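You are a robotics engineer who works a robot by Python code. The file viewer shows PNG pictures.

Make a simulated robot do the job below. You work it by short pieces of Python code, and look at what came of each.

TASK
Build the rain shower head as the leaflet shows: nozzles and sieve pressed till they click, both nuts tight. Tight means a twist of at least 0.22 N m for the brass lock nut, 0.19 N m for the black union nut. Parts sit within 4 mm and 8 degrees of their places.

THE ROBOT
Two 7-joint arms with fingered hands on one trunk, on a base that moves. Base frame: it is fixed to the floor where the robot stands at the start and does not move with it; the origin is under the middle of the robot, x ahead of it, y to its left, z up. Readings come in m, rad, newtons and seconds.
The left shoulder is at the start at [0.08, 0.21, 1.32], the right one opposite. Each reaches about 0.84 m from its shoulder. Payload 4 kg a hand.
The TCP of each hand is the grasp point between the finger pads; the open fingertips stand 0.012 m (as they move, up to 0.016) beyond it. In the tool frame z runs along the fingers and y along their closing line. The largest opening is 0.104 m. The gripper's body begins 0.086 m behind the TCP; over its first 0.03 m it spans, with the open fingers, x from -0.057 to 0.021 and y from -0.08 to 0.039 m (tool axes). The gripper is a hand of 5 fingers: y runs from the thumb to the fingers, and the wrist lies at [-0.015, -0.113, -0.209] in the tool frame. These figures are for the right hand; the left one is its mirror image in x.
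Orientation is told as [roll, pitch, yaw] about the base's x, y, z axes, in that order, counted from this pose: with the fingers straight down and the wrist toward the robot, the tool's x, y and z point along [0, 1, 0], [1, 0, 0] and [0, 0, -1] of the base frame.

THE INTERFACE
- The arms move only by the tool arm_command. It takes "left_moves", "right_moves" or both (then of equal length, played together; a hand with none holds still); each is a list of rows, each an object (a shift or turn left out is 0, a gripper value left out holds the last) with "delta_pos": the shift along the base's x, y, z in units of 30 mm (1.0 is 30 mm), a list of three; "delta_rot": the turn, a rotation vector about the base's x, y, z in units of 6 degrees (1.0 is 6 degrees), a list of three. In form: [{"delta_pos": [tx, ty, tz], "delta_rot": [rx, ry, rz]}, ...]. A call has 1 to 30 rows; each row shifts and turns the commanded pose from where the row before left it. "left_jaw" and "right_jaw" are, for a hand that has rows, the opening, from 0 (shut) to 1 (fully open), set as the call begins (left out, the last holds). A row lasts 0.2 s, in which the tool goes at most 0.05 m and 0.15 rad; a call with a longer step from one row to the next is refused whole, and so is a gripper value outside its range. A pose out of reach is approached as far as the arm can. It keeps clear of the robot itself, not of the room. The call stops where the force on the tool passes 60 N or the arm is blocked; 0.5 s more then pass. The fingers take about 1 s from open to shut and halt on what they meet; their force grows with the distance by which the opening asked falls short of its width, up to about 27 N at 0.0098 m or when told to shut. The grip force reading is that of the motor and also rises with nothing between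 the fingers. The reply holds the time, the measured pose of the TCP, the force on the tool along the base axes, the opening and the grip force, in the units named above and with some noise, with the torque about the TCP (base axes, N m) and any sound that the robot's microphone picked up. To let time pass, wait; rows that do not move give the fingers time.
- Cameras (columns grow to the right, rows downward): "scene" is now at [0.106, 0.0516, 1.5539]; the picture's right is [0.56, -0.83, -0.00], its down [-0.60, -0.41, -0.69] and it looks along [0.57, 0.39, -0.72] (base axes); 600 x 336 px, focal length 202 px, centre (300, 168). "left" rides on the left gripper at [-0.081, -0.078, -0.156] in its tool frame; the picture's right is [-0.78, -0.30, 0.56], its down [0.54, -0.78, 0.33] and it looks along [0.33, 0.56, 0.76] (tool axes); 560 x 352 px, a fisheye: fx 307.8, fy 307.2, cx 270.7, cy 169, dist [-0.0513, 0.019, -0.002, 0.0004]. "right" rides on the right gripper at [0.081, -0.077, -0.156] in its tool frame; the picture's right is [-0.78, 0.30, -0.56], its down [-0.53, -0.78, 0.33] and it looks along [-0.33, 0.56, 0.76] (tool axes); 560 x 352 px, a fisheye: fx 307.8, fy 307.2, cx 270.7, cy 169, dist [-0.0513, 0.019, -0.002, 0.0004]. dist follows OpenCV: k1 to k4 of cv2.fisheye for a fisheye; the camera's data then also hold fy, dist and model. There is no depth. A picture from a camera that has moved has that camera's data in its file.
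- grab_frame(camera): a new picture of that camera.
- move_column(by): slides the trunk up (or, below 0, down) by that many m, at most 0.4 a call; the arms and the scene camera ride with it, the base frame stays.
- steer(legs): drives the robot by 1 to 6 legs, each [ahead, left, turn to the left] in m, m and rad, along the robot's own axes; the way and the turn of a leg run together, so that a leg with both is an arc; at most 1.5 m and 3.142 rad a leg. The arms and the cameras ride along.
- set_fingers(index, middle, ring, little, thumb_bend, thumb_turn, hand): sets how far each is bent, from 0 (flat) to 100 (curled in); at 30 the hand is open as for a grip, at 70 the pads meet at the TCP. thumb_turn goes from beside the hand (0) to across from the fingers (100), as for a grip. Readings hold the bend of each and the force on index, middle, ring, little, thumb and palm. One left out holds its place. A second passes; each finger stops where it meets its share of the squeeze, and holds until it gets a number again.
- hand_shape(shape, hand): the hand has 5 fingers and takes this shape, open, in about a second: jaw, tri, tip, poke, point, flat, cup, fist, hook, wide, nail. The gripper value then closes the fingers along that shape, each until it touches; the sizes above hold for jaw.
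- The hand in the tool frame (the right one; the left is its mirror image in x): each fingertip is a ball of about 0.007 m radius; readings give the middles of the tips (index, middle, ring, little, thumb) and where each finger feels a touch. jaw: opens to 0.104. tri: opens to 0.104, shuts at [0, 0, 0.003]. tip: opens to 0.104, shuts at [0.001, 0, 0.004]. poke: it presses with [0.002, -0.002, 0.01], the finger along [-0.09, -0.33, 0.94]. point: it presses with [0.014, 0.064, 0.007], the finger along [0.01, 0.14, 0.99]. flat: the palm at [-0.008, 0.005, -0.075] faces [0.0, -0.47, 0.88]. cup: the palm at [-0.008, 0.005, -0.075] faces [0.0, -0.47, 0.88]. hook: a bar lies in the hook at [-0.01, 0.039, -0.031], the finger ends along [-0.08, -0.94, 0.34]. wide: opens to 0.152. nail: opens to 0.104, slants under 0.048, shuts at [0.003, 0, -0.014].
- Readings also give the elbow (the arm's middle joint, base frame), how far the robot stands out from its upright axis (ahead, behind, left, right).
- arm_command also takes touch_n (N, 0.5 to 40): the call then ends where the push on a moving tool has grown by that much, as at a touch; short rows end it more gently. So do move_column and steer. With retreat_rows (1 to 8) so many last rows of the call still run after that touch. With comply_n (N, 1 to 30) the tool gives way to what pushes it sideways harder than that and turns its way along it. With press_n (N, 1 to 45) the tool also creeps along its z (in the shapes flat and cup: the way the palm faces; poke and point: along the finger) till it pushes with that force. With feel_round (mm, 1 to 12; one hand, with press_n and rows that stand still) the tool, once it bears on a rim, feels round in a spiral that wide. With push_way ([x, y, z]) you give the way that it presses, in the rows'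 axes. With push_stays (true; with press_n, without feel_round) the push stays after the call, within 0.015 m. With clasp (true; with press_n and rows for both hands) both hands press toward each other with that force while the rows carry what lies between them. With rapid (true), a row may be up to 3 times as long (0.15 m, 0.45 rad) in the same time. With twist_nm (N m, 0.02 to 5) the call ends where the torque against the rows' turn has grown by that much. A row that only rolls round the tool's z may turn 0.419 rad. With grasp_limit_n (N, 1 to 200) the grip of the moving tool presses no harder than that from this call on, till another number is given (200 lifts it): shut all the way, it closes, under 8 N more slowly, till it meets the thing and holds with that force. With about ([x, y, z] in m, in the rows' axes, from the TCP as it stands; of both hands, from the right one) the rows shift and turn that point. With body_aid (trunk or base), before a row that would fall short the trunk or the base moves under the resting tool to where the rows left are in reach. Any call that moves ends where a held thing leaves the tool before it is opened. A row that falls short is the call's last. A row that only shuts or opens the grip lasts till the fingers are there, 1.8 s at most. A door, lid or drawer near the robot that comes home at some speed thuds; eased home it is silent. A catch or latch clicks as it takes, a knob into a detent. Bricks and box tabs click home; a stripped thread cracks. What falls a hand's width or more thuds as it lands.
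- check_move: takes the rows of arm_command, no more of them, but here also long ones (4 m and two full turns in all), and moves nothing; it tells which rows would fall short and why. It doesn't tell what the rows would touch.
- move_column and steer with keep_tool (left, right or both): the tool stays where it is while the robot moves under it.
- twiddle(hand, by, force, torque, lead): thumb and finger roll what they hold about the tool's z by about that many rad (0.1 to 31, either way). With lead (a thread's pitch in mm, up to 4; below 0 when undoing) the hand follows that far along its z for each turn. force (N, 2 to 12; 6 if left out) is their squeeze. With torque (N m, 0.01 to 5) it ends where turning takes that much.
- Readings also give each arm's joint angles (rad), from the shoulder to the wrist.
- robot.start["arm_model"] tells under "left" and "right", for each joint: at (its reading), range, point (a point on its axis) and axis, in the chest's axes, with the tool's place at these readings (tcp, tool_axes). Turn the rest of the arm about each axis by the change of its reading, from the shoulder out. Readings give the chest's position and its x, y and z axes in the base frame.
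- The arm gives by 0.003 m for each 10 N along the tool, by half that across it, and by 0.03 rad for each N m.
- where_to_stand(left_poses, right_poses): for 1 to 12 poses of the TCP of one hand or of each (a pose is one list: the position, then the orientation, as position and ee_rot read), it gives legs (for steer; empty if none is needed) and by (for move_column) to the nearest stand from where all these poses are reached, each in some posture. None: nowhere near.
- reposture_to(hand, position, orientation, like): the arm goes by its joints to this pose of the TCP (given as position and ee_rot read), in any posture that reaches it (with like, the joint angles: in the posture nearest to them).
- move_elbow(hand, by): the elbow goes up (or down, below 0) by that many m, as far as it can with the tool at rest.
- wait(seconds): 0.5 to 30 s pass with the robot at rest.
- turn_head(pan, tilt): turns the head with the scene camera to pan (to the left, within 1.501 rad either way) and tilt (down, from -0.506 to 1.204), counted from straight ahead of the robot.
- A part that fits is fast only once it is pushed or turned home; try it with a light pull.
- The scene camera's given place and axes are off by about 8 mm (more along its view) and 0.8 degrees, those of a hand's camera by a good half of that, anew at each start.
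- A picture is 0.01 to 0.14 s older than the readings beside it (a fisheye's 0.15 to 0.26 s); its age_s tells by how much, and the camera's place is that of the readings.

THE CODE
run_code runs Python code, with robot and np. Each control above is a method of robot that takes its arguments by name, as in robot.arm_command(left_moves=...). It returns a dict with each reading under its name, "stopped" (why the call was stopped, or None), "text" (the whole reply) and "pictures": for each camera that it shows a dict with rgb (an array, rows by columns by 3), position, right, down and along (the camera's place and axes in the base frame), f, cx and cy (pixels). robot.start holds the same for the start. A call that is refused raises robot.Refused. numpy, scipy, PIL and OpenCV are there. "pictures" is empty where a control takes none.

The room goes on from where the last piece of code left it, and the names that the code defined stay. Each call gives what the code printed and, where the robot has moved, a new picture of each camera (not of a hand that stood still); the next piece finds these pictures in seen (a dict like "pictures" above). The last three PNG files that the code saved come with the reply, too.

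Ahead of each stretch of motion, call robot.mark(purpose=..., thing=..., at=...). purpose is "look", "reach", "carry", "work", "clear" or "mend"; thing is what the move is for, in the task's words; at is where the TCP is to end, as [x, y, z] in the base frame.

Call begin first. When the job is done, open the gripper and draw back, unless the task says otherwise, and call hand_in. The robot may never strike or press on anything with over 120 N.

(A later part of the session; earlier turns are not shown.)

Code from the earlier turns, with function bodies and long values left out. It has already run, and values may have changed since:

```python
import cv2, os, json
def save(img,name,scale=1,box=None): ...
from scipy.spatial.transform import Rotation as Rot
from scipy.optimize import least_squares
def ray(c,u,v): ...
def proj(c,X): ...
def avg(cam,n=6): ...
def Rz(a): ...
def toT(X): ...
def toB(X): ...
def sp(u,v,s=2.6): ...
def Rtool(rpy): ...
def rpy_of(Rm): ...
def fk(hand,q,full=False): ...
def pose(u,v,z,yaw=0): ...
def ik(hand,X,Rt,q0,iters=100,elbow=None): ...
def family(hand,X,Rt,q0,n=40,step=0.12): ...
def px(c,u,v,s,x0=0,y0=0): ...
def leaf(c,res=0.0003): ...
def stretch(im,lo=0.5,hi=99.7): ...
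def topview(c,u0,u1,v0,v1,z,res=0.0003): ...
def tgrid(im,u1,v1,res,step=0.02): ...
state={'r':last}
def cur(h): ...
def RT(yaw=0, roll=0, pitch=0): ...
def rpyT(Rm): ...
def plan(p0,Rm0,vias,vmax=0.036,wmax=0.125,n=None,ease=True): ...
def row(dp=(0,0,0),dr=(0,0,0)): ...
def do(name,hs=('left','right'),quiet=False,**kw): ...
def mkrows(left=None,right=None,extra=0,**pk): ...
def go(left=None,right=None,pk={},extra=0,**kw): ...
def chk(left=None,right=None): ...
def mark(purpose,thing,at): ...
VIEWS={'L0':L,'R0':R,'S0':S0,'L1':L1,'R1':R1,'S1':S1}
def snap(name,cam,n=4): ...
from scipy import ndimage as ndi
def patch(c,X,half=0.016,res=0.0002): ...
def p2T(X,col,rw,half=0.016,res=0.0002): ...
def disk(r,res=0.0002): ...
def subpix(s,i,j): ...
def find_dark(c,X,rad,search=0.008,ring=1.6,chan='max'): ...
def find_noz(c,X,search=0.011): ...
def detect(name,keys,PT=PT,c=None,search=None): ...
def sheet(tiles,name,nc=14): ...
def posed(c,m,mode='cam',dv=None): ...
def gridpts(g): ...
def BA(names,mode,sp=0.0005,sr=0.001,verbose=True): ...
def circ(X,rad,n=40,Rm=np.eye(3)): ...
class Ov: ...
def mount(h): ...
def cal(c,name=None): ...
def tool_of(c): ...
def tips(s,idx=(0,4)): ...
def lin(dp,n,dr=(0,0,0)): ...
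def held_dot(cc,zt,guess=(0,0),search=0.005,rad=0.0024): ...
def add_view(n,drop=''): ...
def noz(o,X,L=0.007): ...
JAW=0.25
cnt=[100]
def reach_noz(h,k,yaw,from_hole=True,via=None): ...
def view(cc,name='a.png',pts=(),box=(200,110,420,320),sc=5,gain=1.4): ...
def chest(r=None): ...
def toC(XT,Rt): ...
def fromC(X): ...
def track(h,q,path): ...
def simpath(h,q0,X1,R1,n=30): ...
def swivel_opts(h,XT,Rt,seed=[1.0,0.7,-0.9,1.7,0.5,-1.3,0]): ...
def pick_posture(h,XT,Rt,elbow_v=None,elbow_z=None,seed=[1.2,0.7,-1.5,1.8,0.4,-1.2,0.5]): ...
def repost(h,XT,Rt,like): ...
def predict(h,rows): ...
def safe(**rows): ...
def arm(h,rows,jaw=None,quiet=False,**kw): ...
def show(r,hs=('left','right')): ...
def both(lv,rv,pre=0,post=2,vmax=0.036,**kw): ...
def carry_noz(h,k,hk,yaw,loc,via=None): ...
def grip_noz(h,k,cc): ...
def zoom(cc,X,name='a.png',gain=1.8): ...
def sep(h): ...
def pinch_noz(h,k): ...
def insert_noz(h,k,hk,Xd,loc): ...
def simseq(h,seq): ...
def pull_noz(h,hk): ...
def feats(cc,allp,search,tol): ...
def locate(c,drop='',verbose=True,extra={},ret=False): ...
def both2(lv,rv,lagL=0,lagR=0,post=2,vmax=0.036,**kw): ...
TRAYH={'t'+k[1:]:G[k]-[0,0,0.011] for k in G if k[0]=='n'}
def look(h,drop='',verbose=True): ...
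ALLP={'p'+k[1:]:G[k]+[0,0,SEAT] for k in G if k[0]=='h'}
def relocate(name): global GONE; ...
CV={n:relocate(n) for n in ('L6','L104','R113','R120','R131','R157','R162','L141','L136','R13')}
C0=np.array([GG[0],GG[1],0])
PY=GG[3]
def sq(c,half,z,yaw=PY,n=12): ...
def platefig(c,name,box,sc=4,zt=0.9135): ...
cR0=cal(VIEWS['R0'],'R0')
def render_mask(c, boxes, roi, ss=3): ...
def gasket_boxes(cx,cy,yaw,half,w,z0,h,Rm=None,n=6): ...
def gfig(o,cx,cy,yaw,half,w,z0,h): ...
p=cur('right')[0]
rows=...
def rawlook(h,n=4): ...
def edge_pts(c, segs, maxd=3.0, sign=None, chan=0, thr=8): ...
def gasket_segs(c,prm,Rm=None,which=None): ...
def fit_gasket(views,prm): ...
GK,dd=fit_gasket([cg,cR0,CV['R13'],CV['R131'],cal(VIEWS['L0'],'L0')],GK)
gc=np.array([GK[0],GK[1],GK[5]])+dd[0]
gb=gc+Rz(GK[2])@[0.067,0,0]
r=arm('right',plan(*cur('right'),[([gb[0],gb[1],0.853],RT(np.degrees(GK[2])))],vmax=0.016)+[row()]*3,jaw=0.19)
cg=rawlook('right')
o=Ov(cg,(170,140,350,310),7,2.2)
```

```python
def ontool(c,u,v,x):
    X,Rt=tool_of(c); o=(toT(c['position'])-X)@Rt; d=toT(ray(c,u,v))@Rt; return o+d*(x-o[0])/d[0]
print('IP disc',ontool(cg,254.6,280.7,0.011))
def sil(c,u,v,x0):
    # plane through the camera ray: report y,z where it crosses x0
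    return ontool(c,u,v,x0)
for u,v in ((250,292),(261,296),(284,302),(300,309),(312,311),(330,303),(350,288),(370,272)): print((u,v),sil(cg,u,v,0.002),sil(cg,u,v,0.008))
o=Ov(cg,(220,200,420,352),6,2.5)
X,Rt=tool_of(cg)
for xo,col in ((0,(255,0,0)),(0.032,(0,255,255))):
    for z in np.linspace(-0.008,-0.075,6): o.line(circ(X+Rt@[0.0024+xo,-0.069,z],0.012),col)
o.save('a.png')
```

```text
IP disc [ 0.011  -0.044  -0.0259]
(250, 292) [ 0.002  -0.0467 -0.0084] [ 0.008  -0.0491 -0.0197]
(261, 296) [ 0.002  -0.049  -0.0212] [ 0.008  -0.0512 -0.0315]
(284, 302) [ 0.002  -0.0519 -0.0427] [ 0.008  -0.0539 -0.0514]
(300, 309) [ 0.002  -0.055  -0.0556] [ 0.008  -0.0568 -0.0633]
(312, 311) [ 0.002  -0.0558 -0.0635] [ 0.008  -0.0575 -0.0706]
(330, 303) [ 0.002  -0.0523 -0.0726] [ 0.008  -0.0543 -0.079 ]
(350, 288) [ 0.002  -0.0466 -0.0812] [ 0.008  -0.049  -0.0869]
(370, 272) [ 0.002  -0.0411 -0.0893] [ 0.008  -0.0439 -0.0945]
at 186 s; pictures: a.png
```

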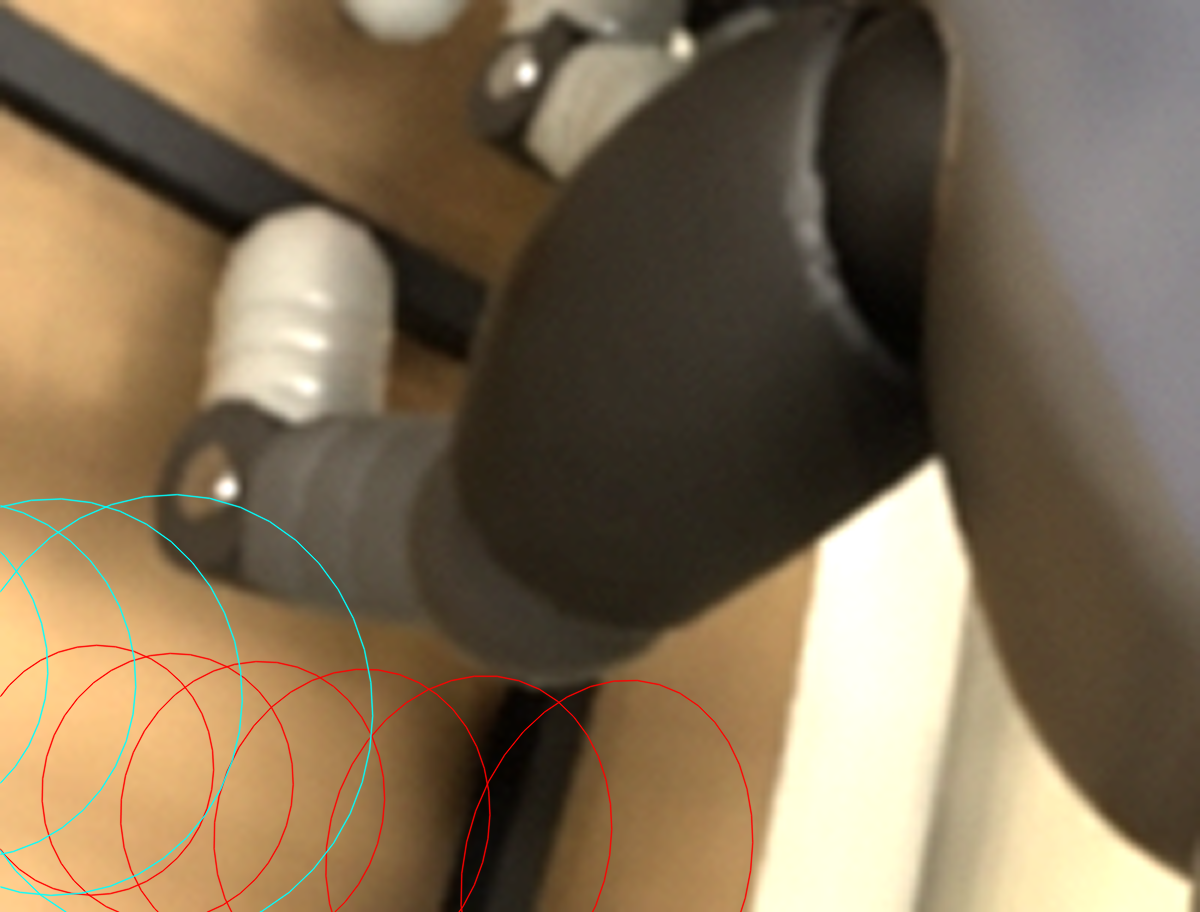

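```python
def fit_gpose(c,x0,tilt=False,maxd=2.5,mask=None,verbose=True):
    # x: centre (3), yaw, roll, pitch ; size fixed
    x=np.array(x0,float); x00=x.copy()
    def S(x,which=None): return gasket_segs(c,[x[0],x[1],x[3],0.071,0.008,x[2],0.0065],Rot.from_euler('xyz',[x[4],x[5],x[3]]).as_matrix(),which)
    for it in range(4):
        segs,ids=S(x); ep=edge_pts(c,segs,maxd if it<2 else 2.0,thr=5)
        if mask is not None: ep=[e if e and mask(e[0]) else None for e in ep]
        def f(x):
            Q=proj(c,toB(np.array([s[0] for s in S(x,ids)[0]])))
            return np.r_[[(Q[i]-e[0])@e[1]/0.3 for i,e in enumerate(ep) if e],(x-x00)/[.01,.01,.002 if tilt else .001,.1,.1 if tilt else 1e-4,.1 if tilt else 1e-4]]
        s=least_squares(f,x,x_scale=1e-3,loss='cauchy'); x=s.x
    if verbose: print(len(s.fun)-6,'med %.2f'%(np.median(np.abs(s.fun))*0.3),x[:3],np.degrees(x[3:]))
    return x
gx=fit_gpose(cg,[*gc,GK[2],0,0])
X,Rt=tool_of(cg); gb=gx[:3]+Rz(gx[3])@[0.067,0,0]; t=np.array(state['r']['right_fingertips']); mid=X+Rt@((t[0]+t[4])/2); print(gb,mid,X)
d=gb-mid; d[2]=gx[2]+0.004+0.0085-mid[2]; print(d)
r=arm('right',plan(*cur('right'),[(cur('right')[0]+d,None)],vmax=0.009),touch_n=4)
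mark('work','gasket',cur('right')[0]-[0,0,0.004])
r=arm('right',[row()]*5,press_n=3); print(r['right_touch'],r['right_finger forces'])
cg=rawlook('right')
o=Ov(cg,(200,160,350,310),7,2.2);o.tips();o.save('a.png')
```

```text
52 med 0.08 [ 0.8805 -0.2243  0.8333] [-2.9799  0.0002  0.    ]
[ 0.9474 -0.2278  0.8333] [ 0.9457 -0.2255  0.869 ] [ 0.9475 -0.2281  0.8535]
[ 0.0017 -0.0023 -0.0232]
t=187.6  
  R [ 0.9483 -0.2308  0.8288] [-0.3 -0.3 -3.4] F [-0.7  0.6 -0.1] T [0.   0.01 0.  ] w 0.0199 g 0.1 elb [ 0.53 -0.21  1.05] q [ 0.66  0.87 -0.82  0.79  0.63 -0.84 -0.07]
t=188.8  
  R [ 0.9492 -0.2309  0.8254] [-0.3 -0.3 -3.4] F [-0.4 -0.2  2.1] T [-0.02  0.02 -0.02] w 0.0202 g 0.1 elb [ 0.53 -0.21  1.05] q [ 0.66  0.87 -0.82  0.78  0.63 -0.82 -0.08]
[[0.0059, 0.0141, -0.0069], None, None, None, [0.003, -0.0178, -0.0074]] [0.4, 0.0, 0.0, 0.0, 1.7, 0.0]
at 189 s; pictures: scene, right, a.png
```

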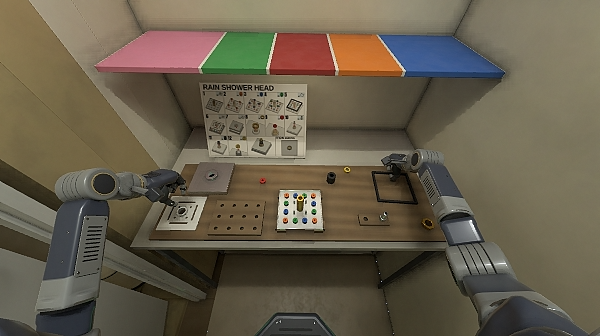

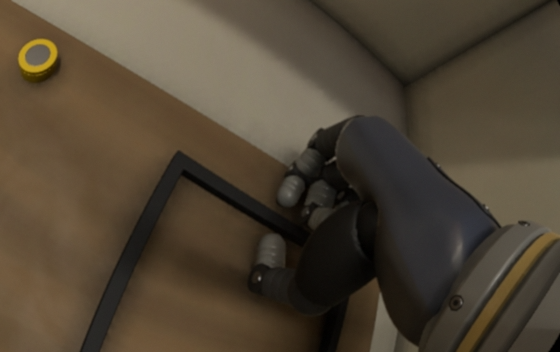

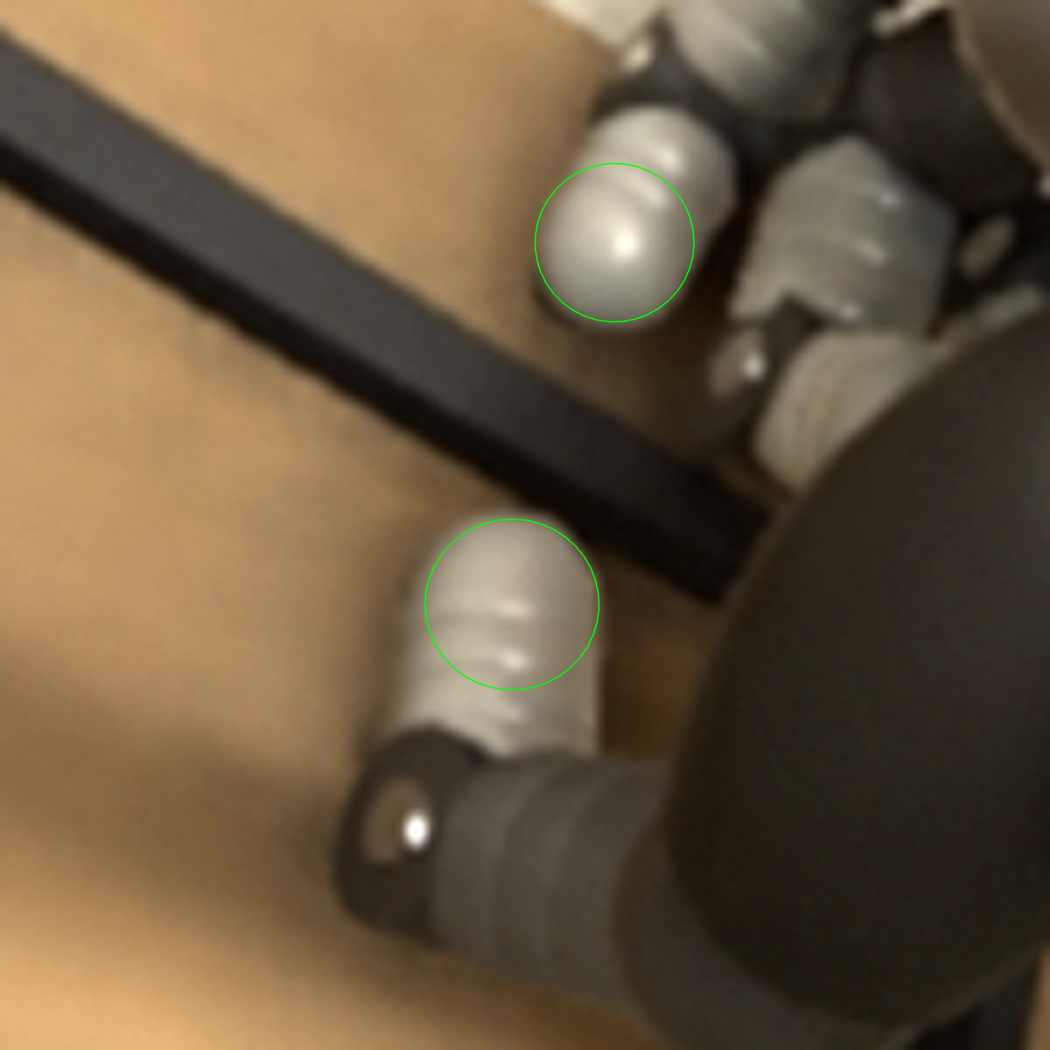

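```python
r=arm('right',[row()]*4,jaw=0.0,grasp_limit_n=6,press_n=3); print(r['right_touch'],r['right_finger forces'],r['right_fingertips'])
cg=rawlook('right')
nothand=lambda q:q[0]<248
gx=fit_gpose(cg,gx,True,mask=nothand)
def gfig2(o,x):
    Rm=Rot.from_euler('xyz',[x[4],x[5],x[3]]).as_matrix()
    for hf,z,col in ((.071,.0065,(0,255,255)),(.063,.0065,(0,255,255)),(.071,0,(255,0,255)),(.063,0,(255,0,255))): o.line(sq([0,0],hf,z,0)@Rm.T+x[:3],col)
o=Ov(cg,(70,130,370,352),4.5,2.2);o.tips();gfig2(o,gx);o.save('a.png')
```

```text
t=190.2  
  R [ 0.9495 -0.2309  0.8237] [-0.3 -0.3 -3.4] F [0.3 0.3 1.8] T [-0.01 -0.03  0.  ] w 0.0068 g 5.3 elb [ 0.53 -0.21  1.05] q [ 0.66  0.87 -0.82  0.78  0.63 -0.82 -0.08]
[[0.0039, 0.0038, -0.01], None, None, None, [0.0037, -0.0076, -0.0157]] [4.9, 0.0, 0.1, 0.1, 2.6, 0.0] [[0.0044, 0.0054, -0.0155], [-0.0084, -0.0033, -0.0493], [-0.0255, -0.007, -0.057], [-0.0363, -0.0078, -0.064], [0.002, -0.0144, -0.0164]]
23 med 0.03 [ 0.8805 -0.2246  0.8333] [-2.8071  0.1006 -0.692 ]
at 190 s; pictures: scene, right, a.png
```

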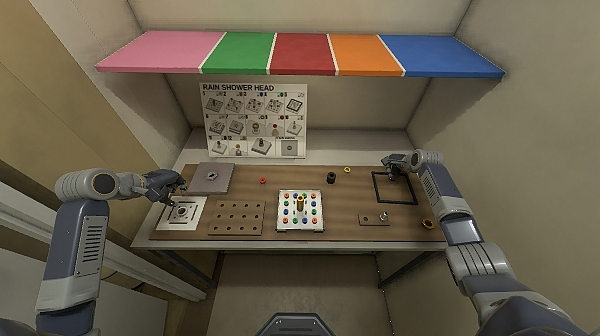

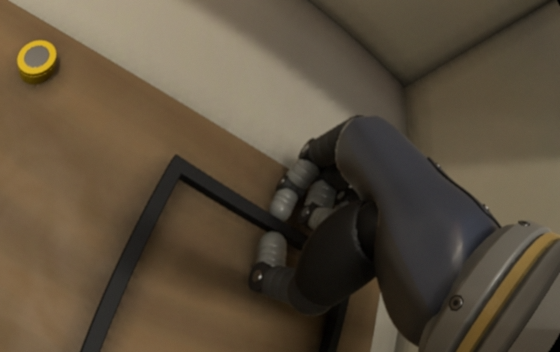

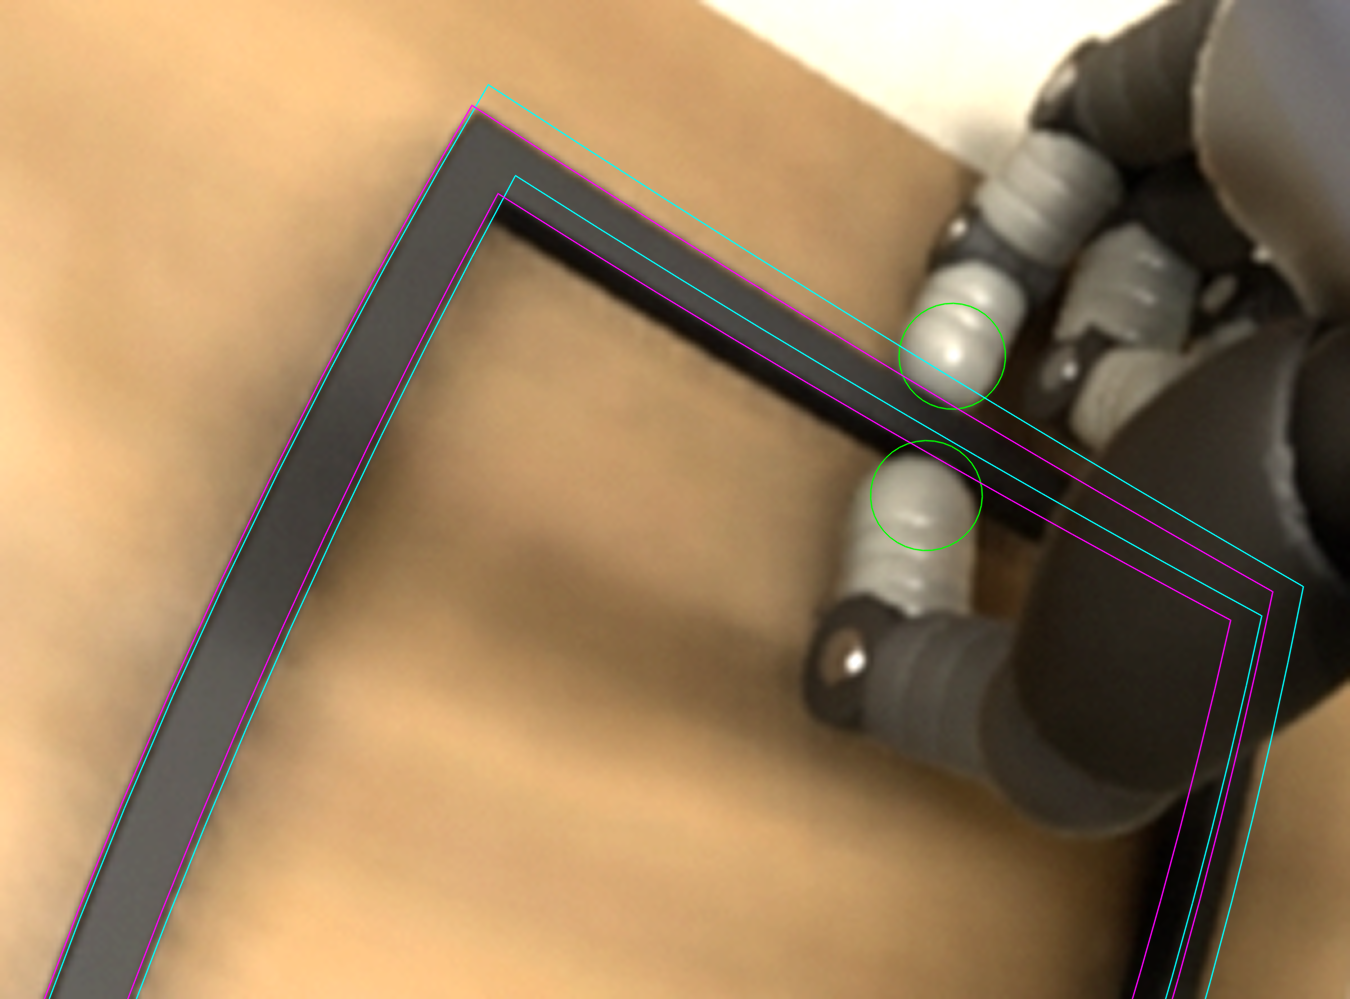

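```python
gx=fit_gpose(cg,gx+[-0.003,0,0,0,-gx[4],-gx[5]],False,maxd=4,mask=nothand)
X,Rt=tool_of(cg); gin=(gx[:3]-X)@Rt; print('centre in tool',gin)
mark('carry','gasket',C0+[0.067,0,0.842])
r=arm('right',[row()]+lin([0,0,0.024],3)+[row()]*3,jaw=0.0,grasp_limit_n=12); print(r['right_touch'],r['right_finger forces'],r['right_fingertips'],r['right_mean force'])
cg=rawlook('right'); X,Rt=tool_of(cg)
gx2=fit_gpose(cg,[*(X+Rt@gin),gx[3],0,0],True,maxd=5,mask=nothand)
o=Ov(cg,(70,130,370,352),4.5,2.2);o.tips();gfig2(o,gx2);o.save('a.png')
save(avg('scene')['rgb'],'b.png',10,(350,130,450,230))
```

```text
32 med 0.05 [ 0.8773 -0.2244  0.8334] [-2.876  0.    -0.   ]
centre in tool [ 0.0021 -0.0725 -0.0101]
t=191.8  
  R [ 0.9479 -0.2311  0.8476] [-0.3 -0.3 -3.4] F [0.3 1.1 0.1] T [ 0.   -0.04  0.  ] w 0.0021 g 11.3 elb [ 0.53 -0.22  1.05] q [ 0.68  0.88 -0.81  0.85  0.61 -0.89 -0.05]
[[0.0018, 0.0008, -0.0095], None, None, None, [0.0012, -0.0074, -0.0124]] [11.2, 0.1, 0.1, 0.0, 11.1, 0.0] [[0.004, 0.0053, -0.013], [-0.0089, -0.0024, -0.0591], [-0.0251, -0.0043, -0.0665], [-0.0372, -0.0042, -0.0697], [0.0029, -0.013, -0.0153]] [-0.49, 0.02, -0.06]
34 med 0.12 [ 0.8765 -0.2198  0.8567] [-6.8847 -1.3569 -0.7729]
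at 192 s; pictures: scene, right, a.png, b.png
```

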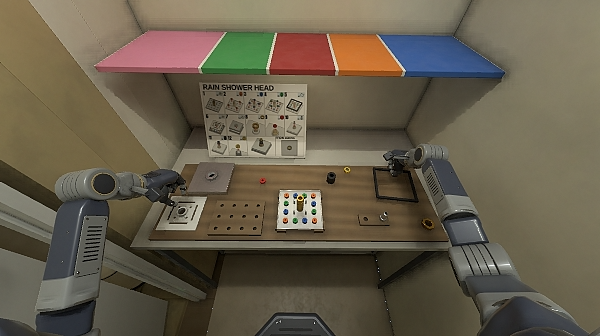

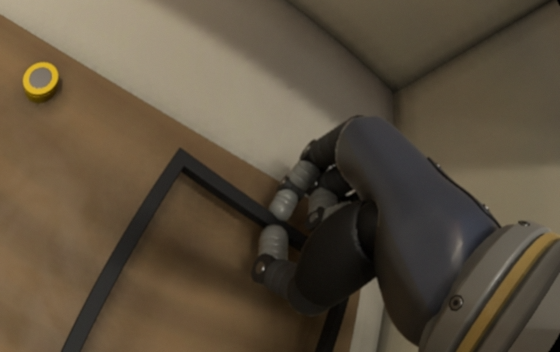

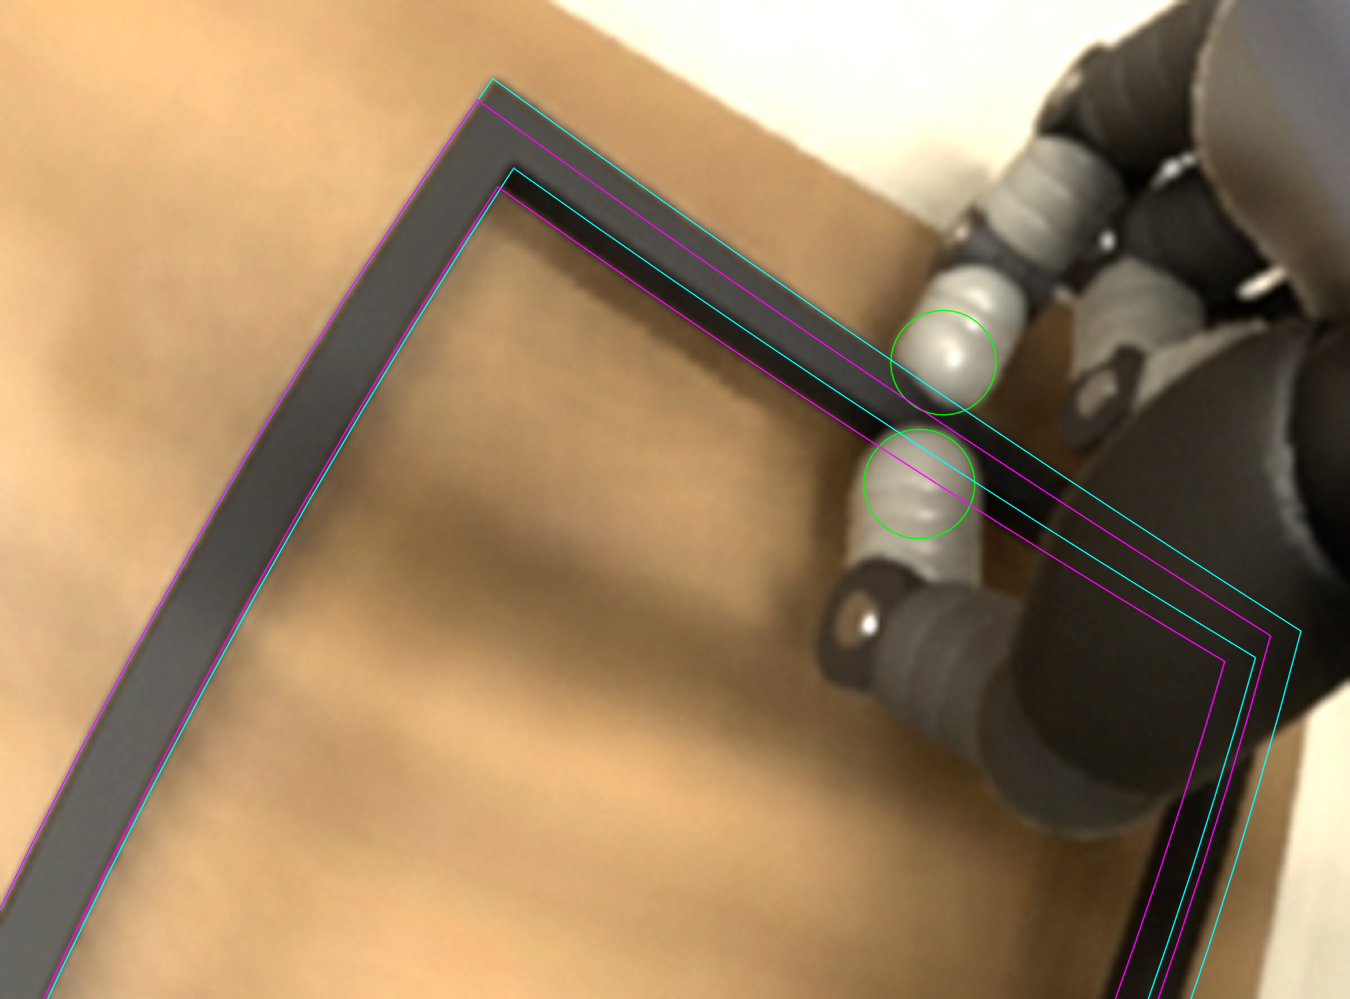

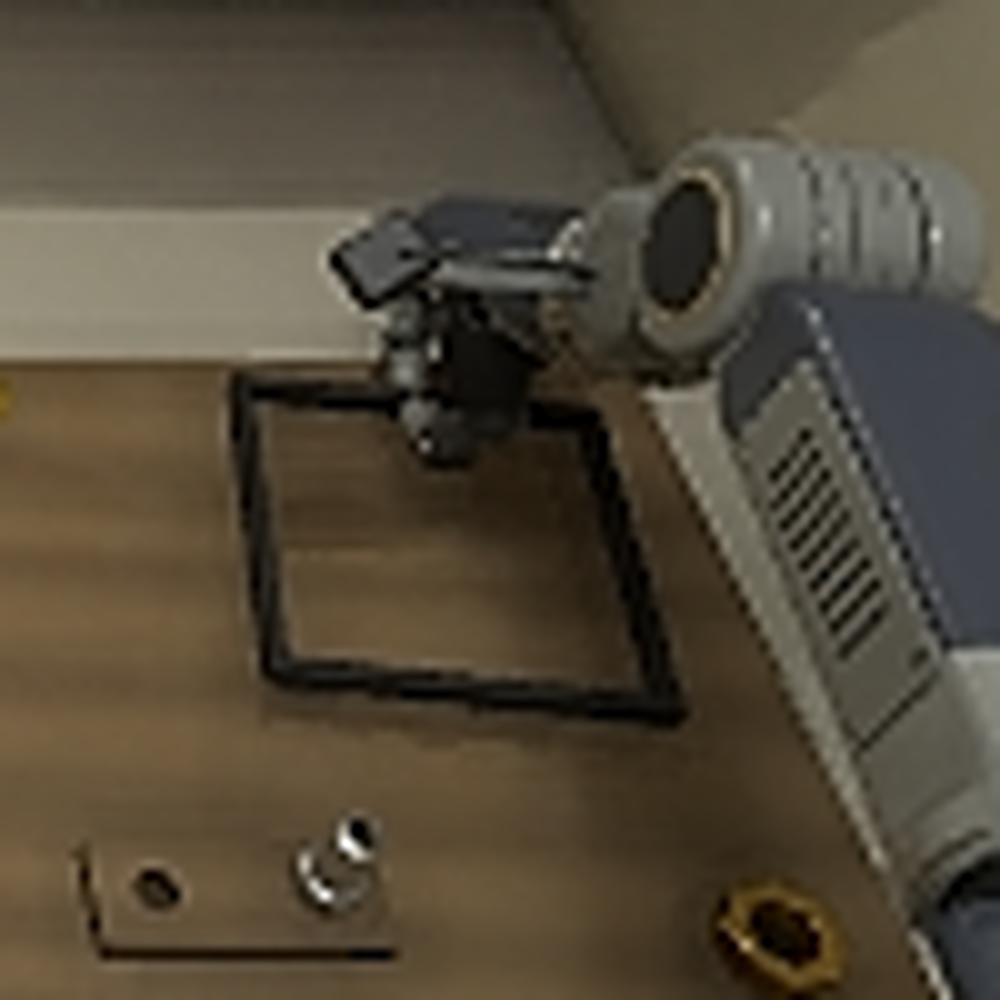

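```python
def gR(x): return Rot.from_euler('xyz',[x[4],x[5],x[3]]).as_matrix()
X,Rt=tool_of(cg); gin=(gx2[:3]-X)@Rt; gRin=Rt.T@gR(gx2); print(gin)
yaw_t=np.degrees(PY-gx2[3])+rpyT(Rt)[2]; Rg=RT(yaw_t); e=C0+[0,0,0.93]-Rg@gin; print(yaw_t,e)
p=cur('right')[0]
r=arm('right',plan(*cur('right'),[(p+[0,0,0.035],None),([0.935,-0.17,0.925],RT(-1)),([0.87,0.05,0.932],RT(yaw_t-1)),(e,Rg)],vmax=0.028)+[row()]*2); print(r['right_touch'])
cg=look('right'); X,Rt=tool_of(cg)
eu=Rot.from_matrix(Rt@gRin).as_euler('xyz')
gx2=fit_gpose(cg,[*(X+Rt@gin),eu[2],eu[0],eu[1]],True,maxd=3,mask=nothand)
o=Ov(cg,(70,130,370,352),4.5,1.5);gfig2(o,gx2);o.save('a.png')
cs=snap('S4','scene'); save(cs['rgb'],'b.png',10,(250,140,360,250))
```

```text
[ 0.0069 -0.0719 -0.0096]
4.212833098963185 [0.8464 0.1323 0.9204]
t=196.3  
  R [0.8485 0.1335 0.9235] [ 0.1 -0.1  4.5] F [ 0.1 -0.4 -0.7] T [ 0.02 -0.05 -0.02] w 0.0021 g 11.5 elb [ 0.56 -0.12  1.03] q [ 0.18  0.78 -1.    1.45  0.21 -1.41  0.78]
[[0.0019, 0.0014, -0.0105], None, None, None, [0.0022, -0.0068, -0.0132]]
locate 6 rms 0.32 [-1.1 -0.4 -0.1] [-0.11  0.06  0.11]
4 med 0.01 [0.7752 0.1334 0.9331] [ 1.0227 -1.0618 -0.6807]
at 196 s; pictures: scene, right, a.png, b.png
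```

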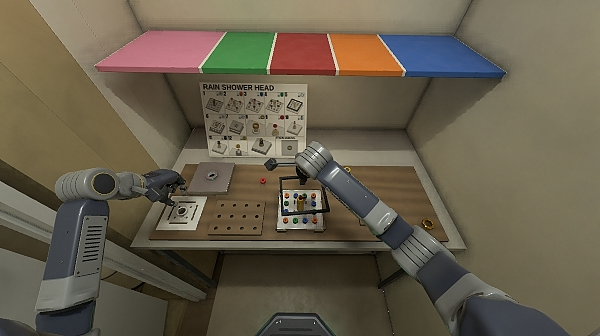

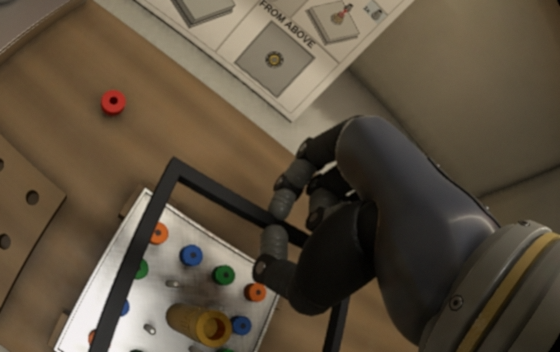

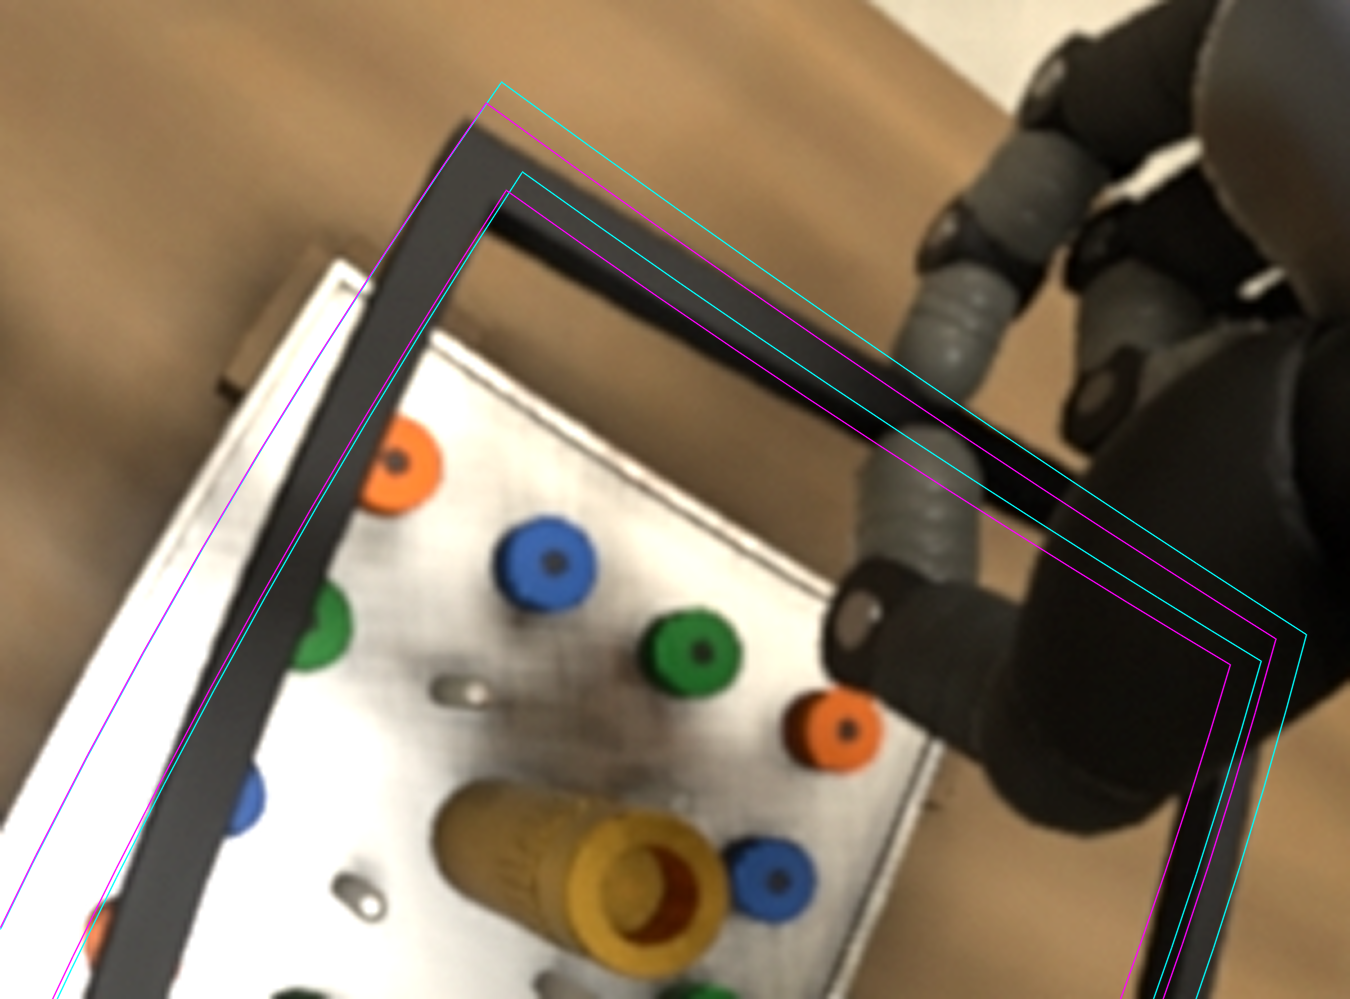

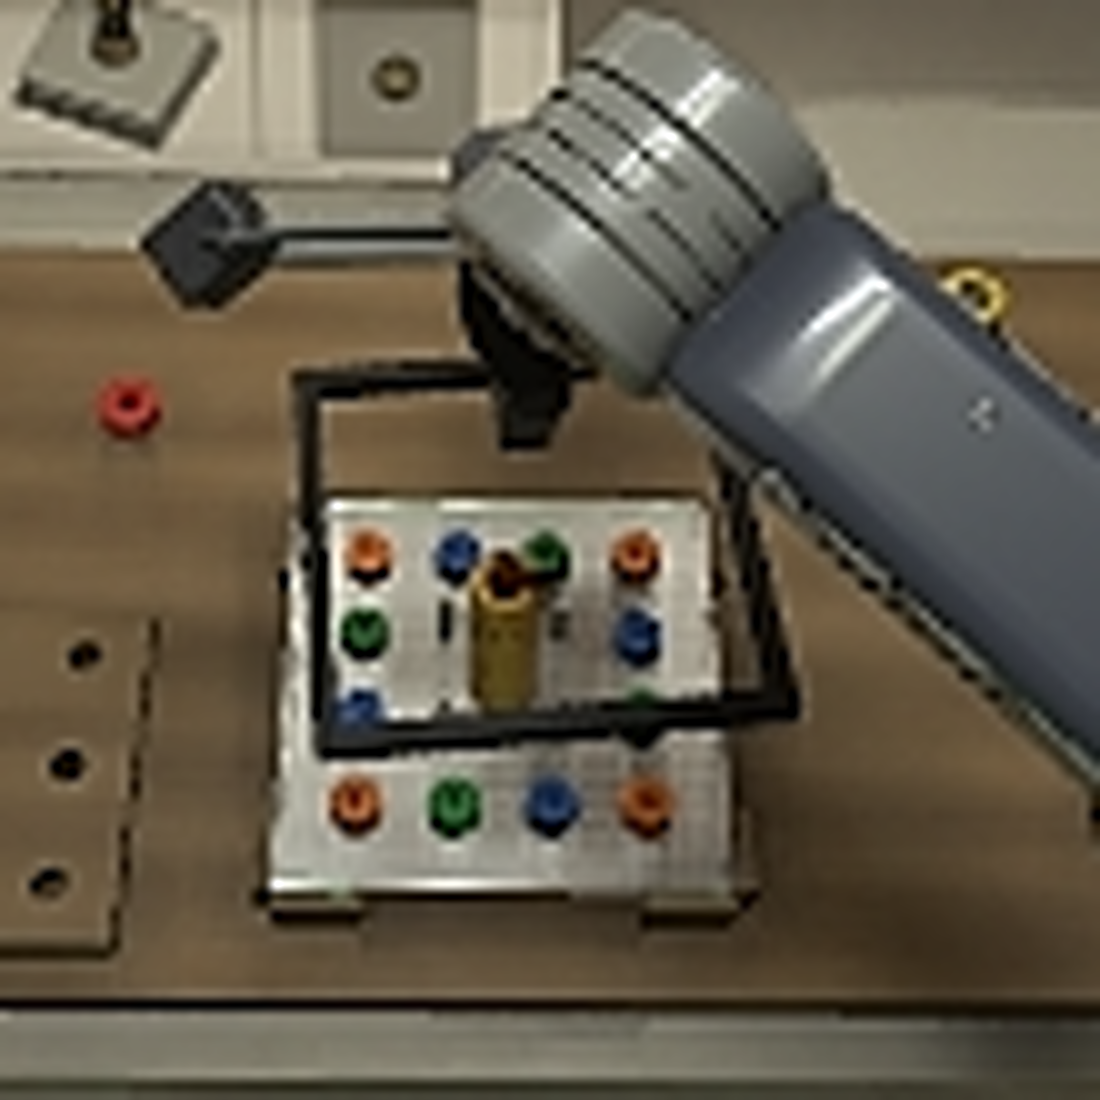

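```python
# calibrate the head camera on known points (tray holes, nozzles, stem top, gasket's old corners)
def find_col(c,X,rad=0.0085,search=0.02):
    im=patch(c,X,0.032,0.0004); hsv=cv2.cvtColor(im,cv2.COLOR_RGB2HSV).astype(float); return im
S3c=VIEWS['S3']
def scene_cal(c,pts,m0):
    ob=[]
    for it in range(3):
        cc=posed(c,m0); XX=[];UV=[]
        for k,X0 in pts.items():
            X,sc,im,_=find_dark(cc,X0,0.0048,0.005 if it else 0.009) if k[0] in 'ht' else find_dark(cc,X0,0.003,0.004 if it else 0.006,2.4)
            if sc>(45 if k[0]=='h' else 12): XX.append(X0);UV.append(proj(cc,toB(X)))
        s=least_squares(lambda m:np.r_[((proj(posed(c,m),toB(np.array(XX)))-UV)/0.2).ravel(),m/([0.008]*3+[0.012]*3)],m0,x_scale=1e-3,loss='cauchy'); m0=s.x
    print(len(XX),'med',np.median(np.abs(s.fun[:-6]))*0.2,m0); return m0
# rough start from the stem top in the head picture
q=proj(cs,toB(C0+[0,0,0.913])); print(q,(250+505/10-.45,140+578/10-.45))
m0=np.zeros(6); m0[4]=(q[0]-(250+505/10-.45))/202.4; m0[3]=-(q[1]-(140+578/10-.45))/202.4
MS=scene_cal(cs,{**TRAYH,**{k:v for k,v in ALLP.items() if k not in('p10','p13')}},m0)
csc=posed(cs,MS)
def fit_g2(views,x0,pinch=None,verbose=True):
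    x=np.array(x0,float); x00=x.copy()
    def S(c,x,which=None): return gasket_segs(c,[x[0],x[1],x[3],0.071,0.008,x[2],0.0065],gR(x),which)
    for md in (1,0.8,0.6,0.4,0.3):
        data=[]
        for c,mask,maxd in views:
            segs,ids=S(c,x); ep=edge_pts(c,segs,max(1.5,maxd*md),thr=5); data.append((c,ids,[e if e and mask(e[0]) else None for e in ep]))
        def f(x):
            o=[]
            for c,ids,ep in data:
                Q=proj(c,toB(np.array([s[0] for s in S(c,x,ids)[0]]))); o+=[(Q[i]-e[0])@e[1]/0.3 for i,e in enumerate(ep) if e]
            if pinch is not None: o+=list(((x[:3]+gR(x)@[0.067,0,0.0033])-pinch)/[0.001,0.003,0.0008])
            return np.r_[o,(x-x00)/[.02,.02,.02,.2,.2,.2]]
        s=least_squares(f,x,x_scale=1e-3,loss='cauchy'); x=s.x
    if verbose: print([sum(e is not None for e in d[2]) for d in data],'med %.2f'%(np.median(np.abs(s.fun))*0.3),x[:3],np.degrees(x[3:]))
    return x
def pinchpt(c):
    X,Rt=tool_of(c); t=[x for x in c['r'][c['cam']+'_touch'] if x]; return X+Rt@(np.mean(t,0)+[0,0,0.0015])
handmask=lambda q:q[0]<248 or q[1]>318
pp=pinchpt(cg); x0=np.array([0,0,0,np.radians(5),0,np.radians(-3)]); x0[:3]=pp-gR(x0)@[0.067,0,0.0033]
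smask=lambda q:q[1]>197 or q[0]<296
gx2=fit_g2([(cg,handmask,6),(csc,smask,2.5)],x0,pp)
o=Ov(cg,(70,130,370,352),4.5,1.5);gfig2(o,gx2);o.save('a.png')
o=Ov(csc,(260,160,345,245),12);gfig2(o,gx2)
for X in ALLP.values(): o.dot(X)
o.save('b.png')
```

```text
[302.8361 197.0165] (300.05, 197.35000000000002)
22 med 0.13559070474717316 [ 0.0102  0.0001  0.0198 -0.0032 -0.0026 -0.0179]
[36, 74] med 0.25 [0.7776 0.1272 0.93  ] [ 7.3582 -0.5882 -0.4632]
at 196 s; pictures: a.png, b.png
```

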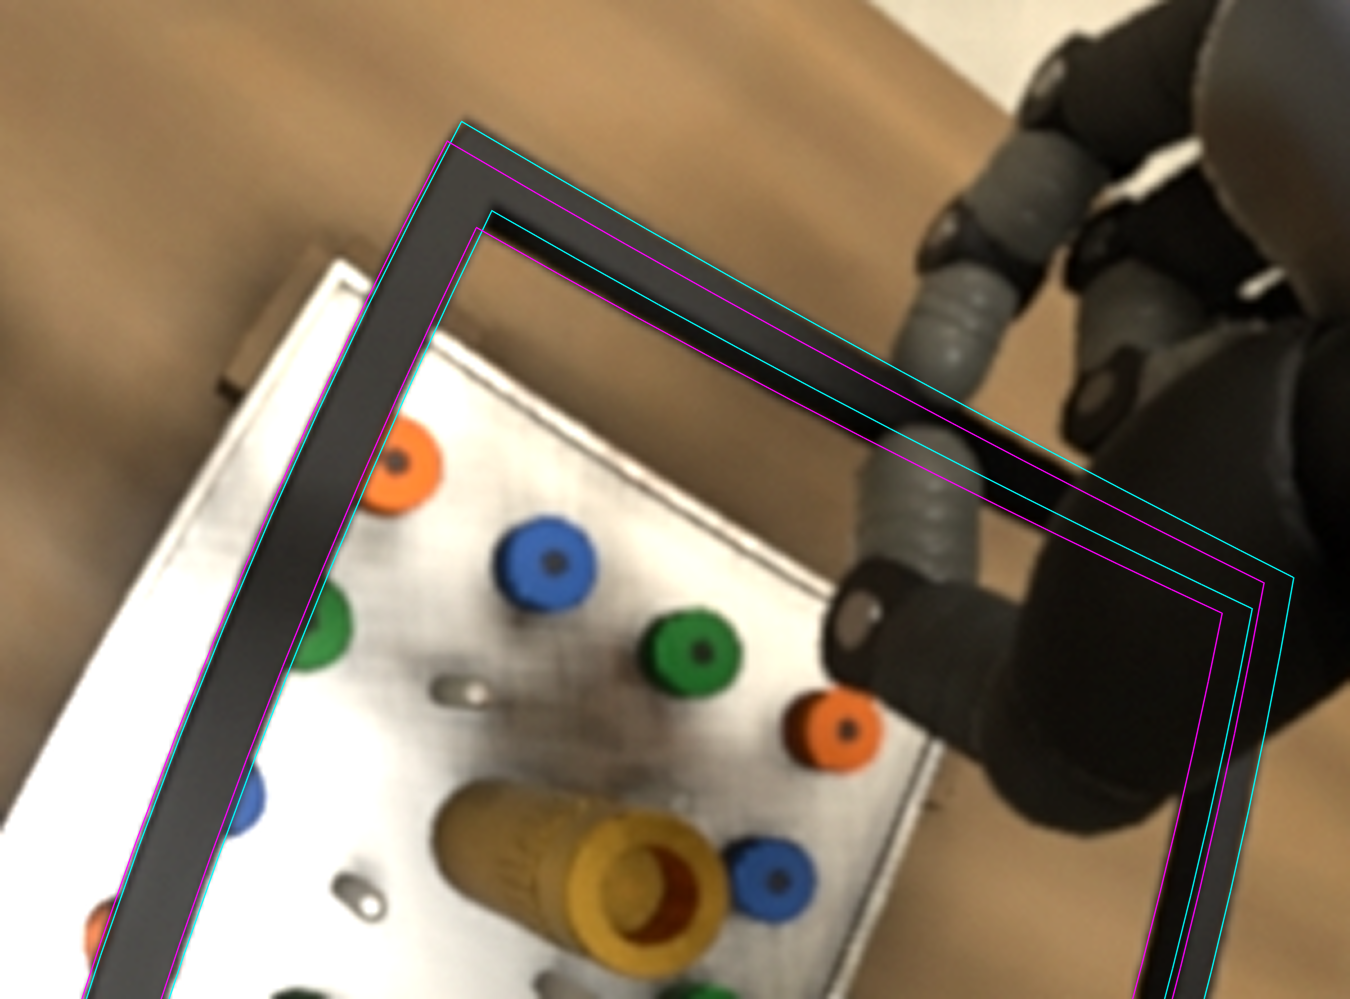

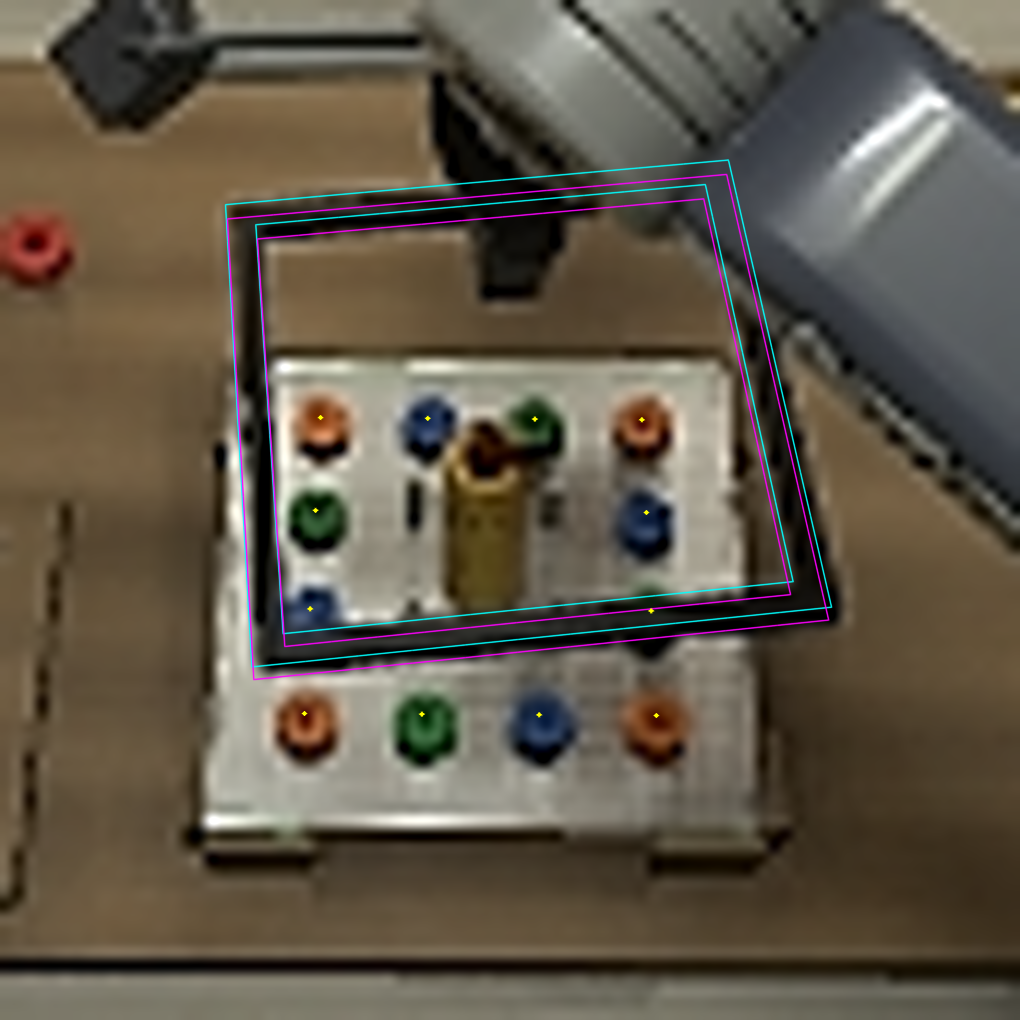

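```python
def gtarget(cg,gx,zb):
    X,Rt=tool_of(cg); gin=(gx[:3]-X)@Rt; dy=PY-gx[3]; Rg=Rz(dy)@Rt; e=C0+[0,0,zb]-Rg@gin; return e-X,dy,gin,Rt.T@gR(gx)
def gmeasure(gin,gRin,maxd=4):
    cg=look('right'); X,Rt=tool_of(cg); eu=Rot.from_matrix(Rt@gRin).as_euler('xyz'); cs=snap('S5','scene'); csc=posed(cs,MS)
    gx=fit_g2([(cg,handmask,maxd),(csc,lambda q:q[1]>205 or q[0]<294,2)],[*(X+Rt@gin),eu[2],eu[0],eu[1]],pinchpt(cg))
    o=Ov(cg,(60,130,370,352),4.5,1.3);gfig2(o,gx);o.line(sq(C0,0.073,0.8495),(255,0,0));o.save('a.png')
    o=Ov(csc,(265,175,335,245),13);gfig2(o,gx);o.save('b.png'); print('off centre',gx[:3]-C0); return cg,gx
d,dy,gin,gRin=gtarget(cg,gx2,0.862); p,Rm=cur('right'); print(d,np.degrees(dy))
r=arm('right',plan(p,Rm,[(p+[d[0],d[1],-0.02],Rz(dy)@Rm),(p+d,None)],vmax=0.012,wmax=0.03)+[row()]*2); print(r['right_touch'],r['right_finger forces'])
cg,gx2=gmeasure(gin,gRin,5)
```

```text
[-0.0032 -0.0013 -0.068 ] -6.5923569326582045
t=198.8  
  R [0.8452 0.1306 0.8525] [-0.2 -0.1 -2.1] F [ 0.3 -0.8 -0.1] T [ 0.02 -0.04 -0.01] w 0.0021 g 12.3 elb [ 0.54 -0.11  1.01] q [ 0.15  0.68 -1.04  1.33  0.07 -1.29  0.94]
[[0.002, 0.0014, -0.0101], None, None, None, [0.0019, -0.0069, -0.0132]] [10.3, 0.0, 0.0, 0.1, 10.2, 0.0]
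locate 4 rms 0.31 [-0.8  0.1  0.6] [ 0.03 -0.02 -0.06]
[36, 78] med 0.16 [0.7746 0.1332 0.8597] [ 0.5644 -0.4997 -0.1998]
off centre [ 0.0004 -0.0008  0.8597]
at 199 s; pictures: scene, right, a.png, b.png
```

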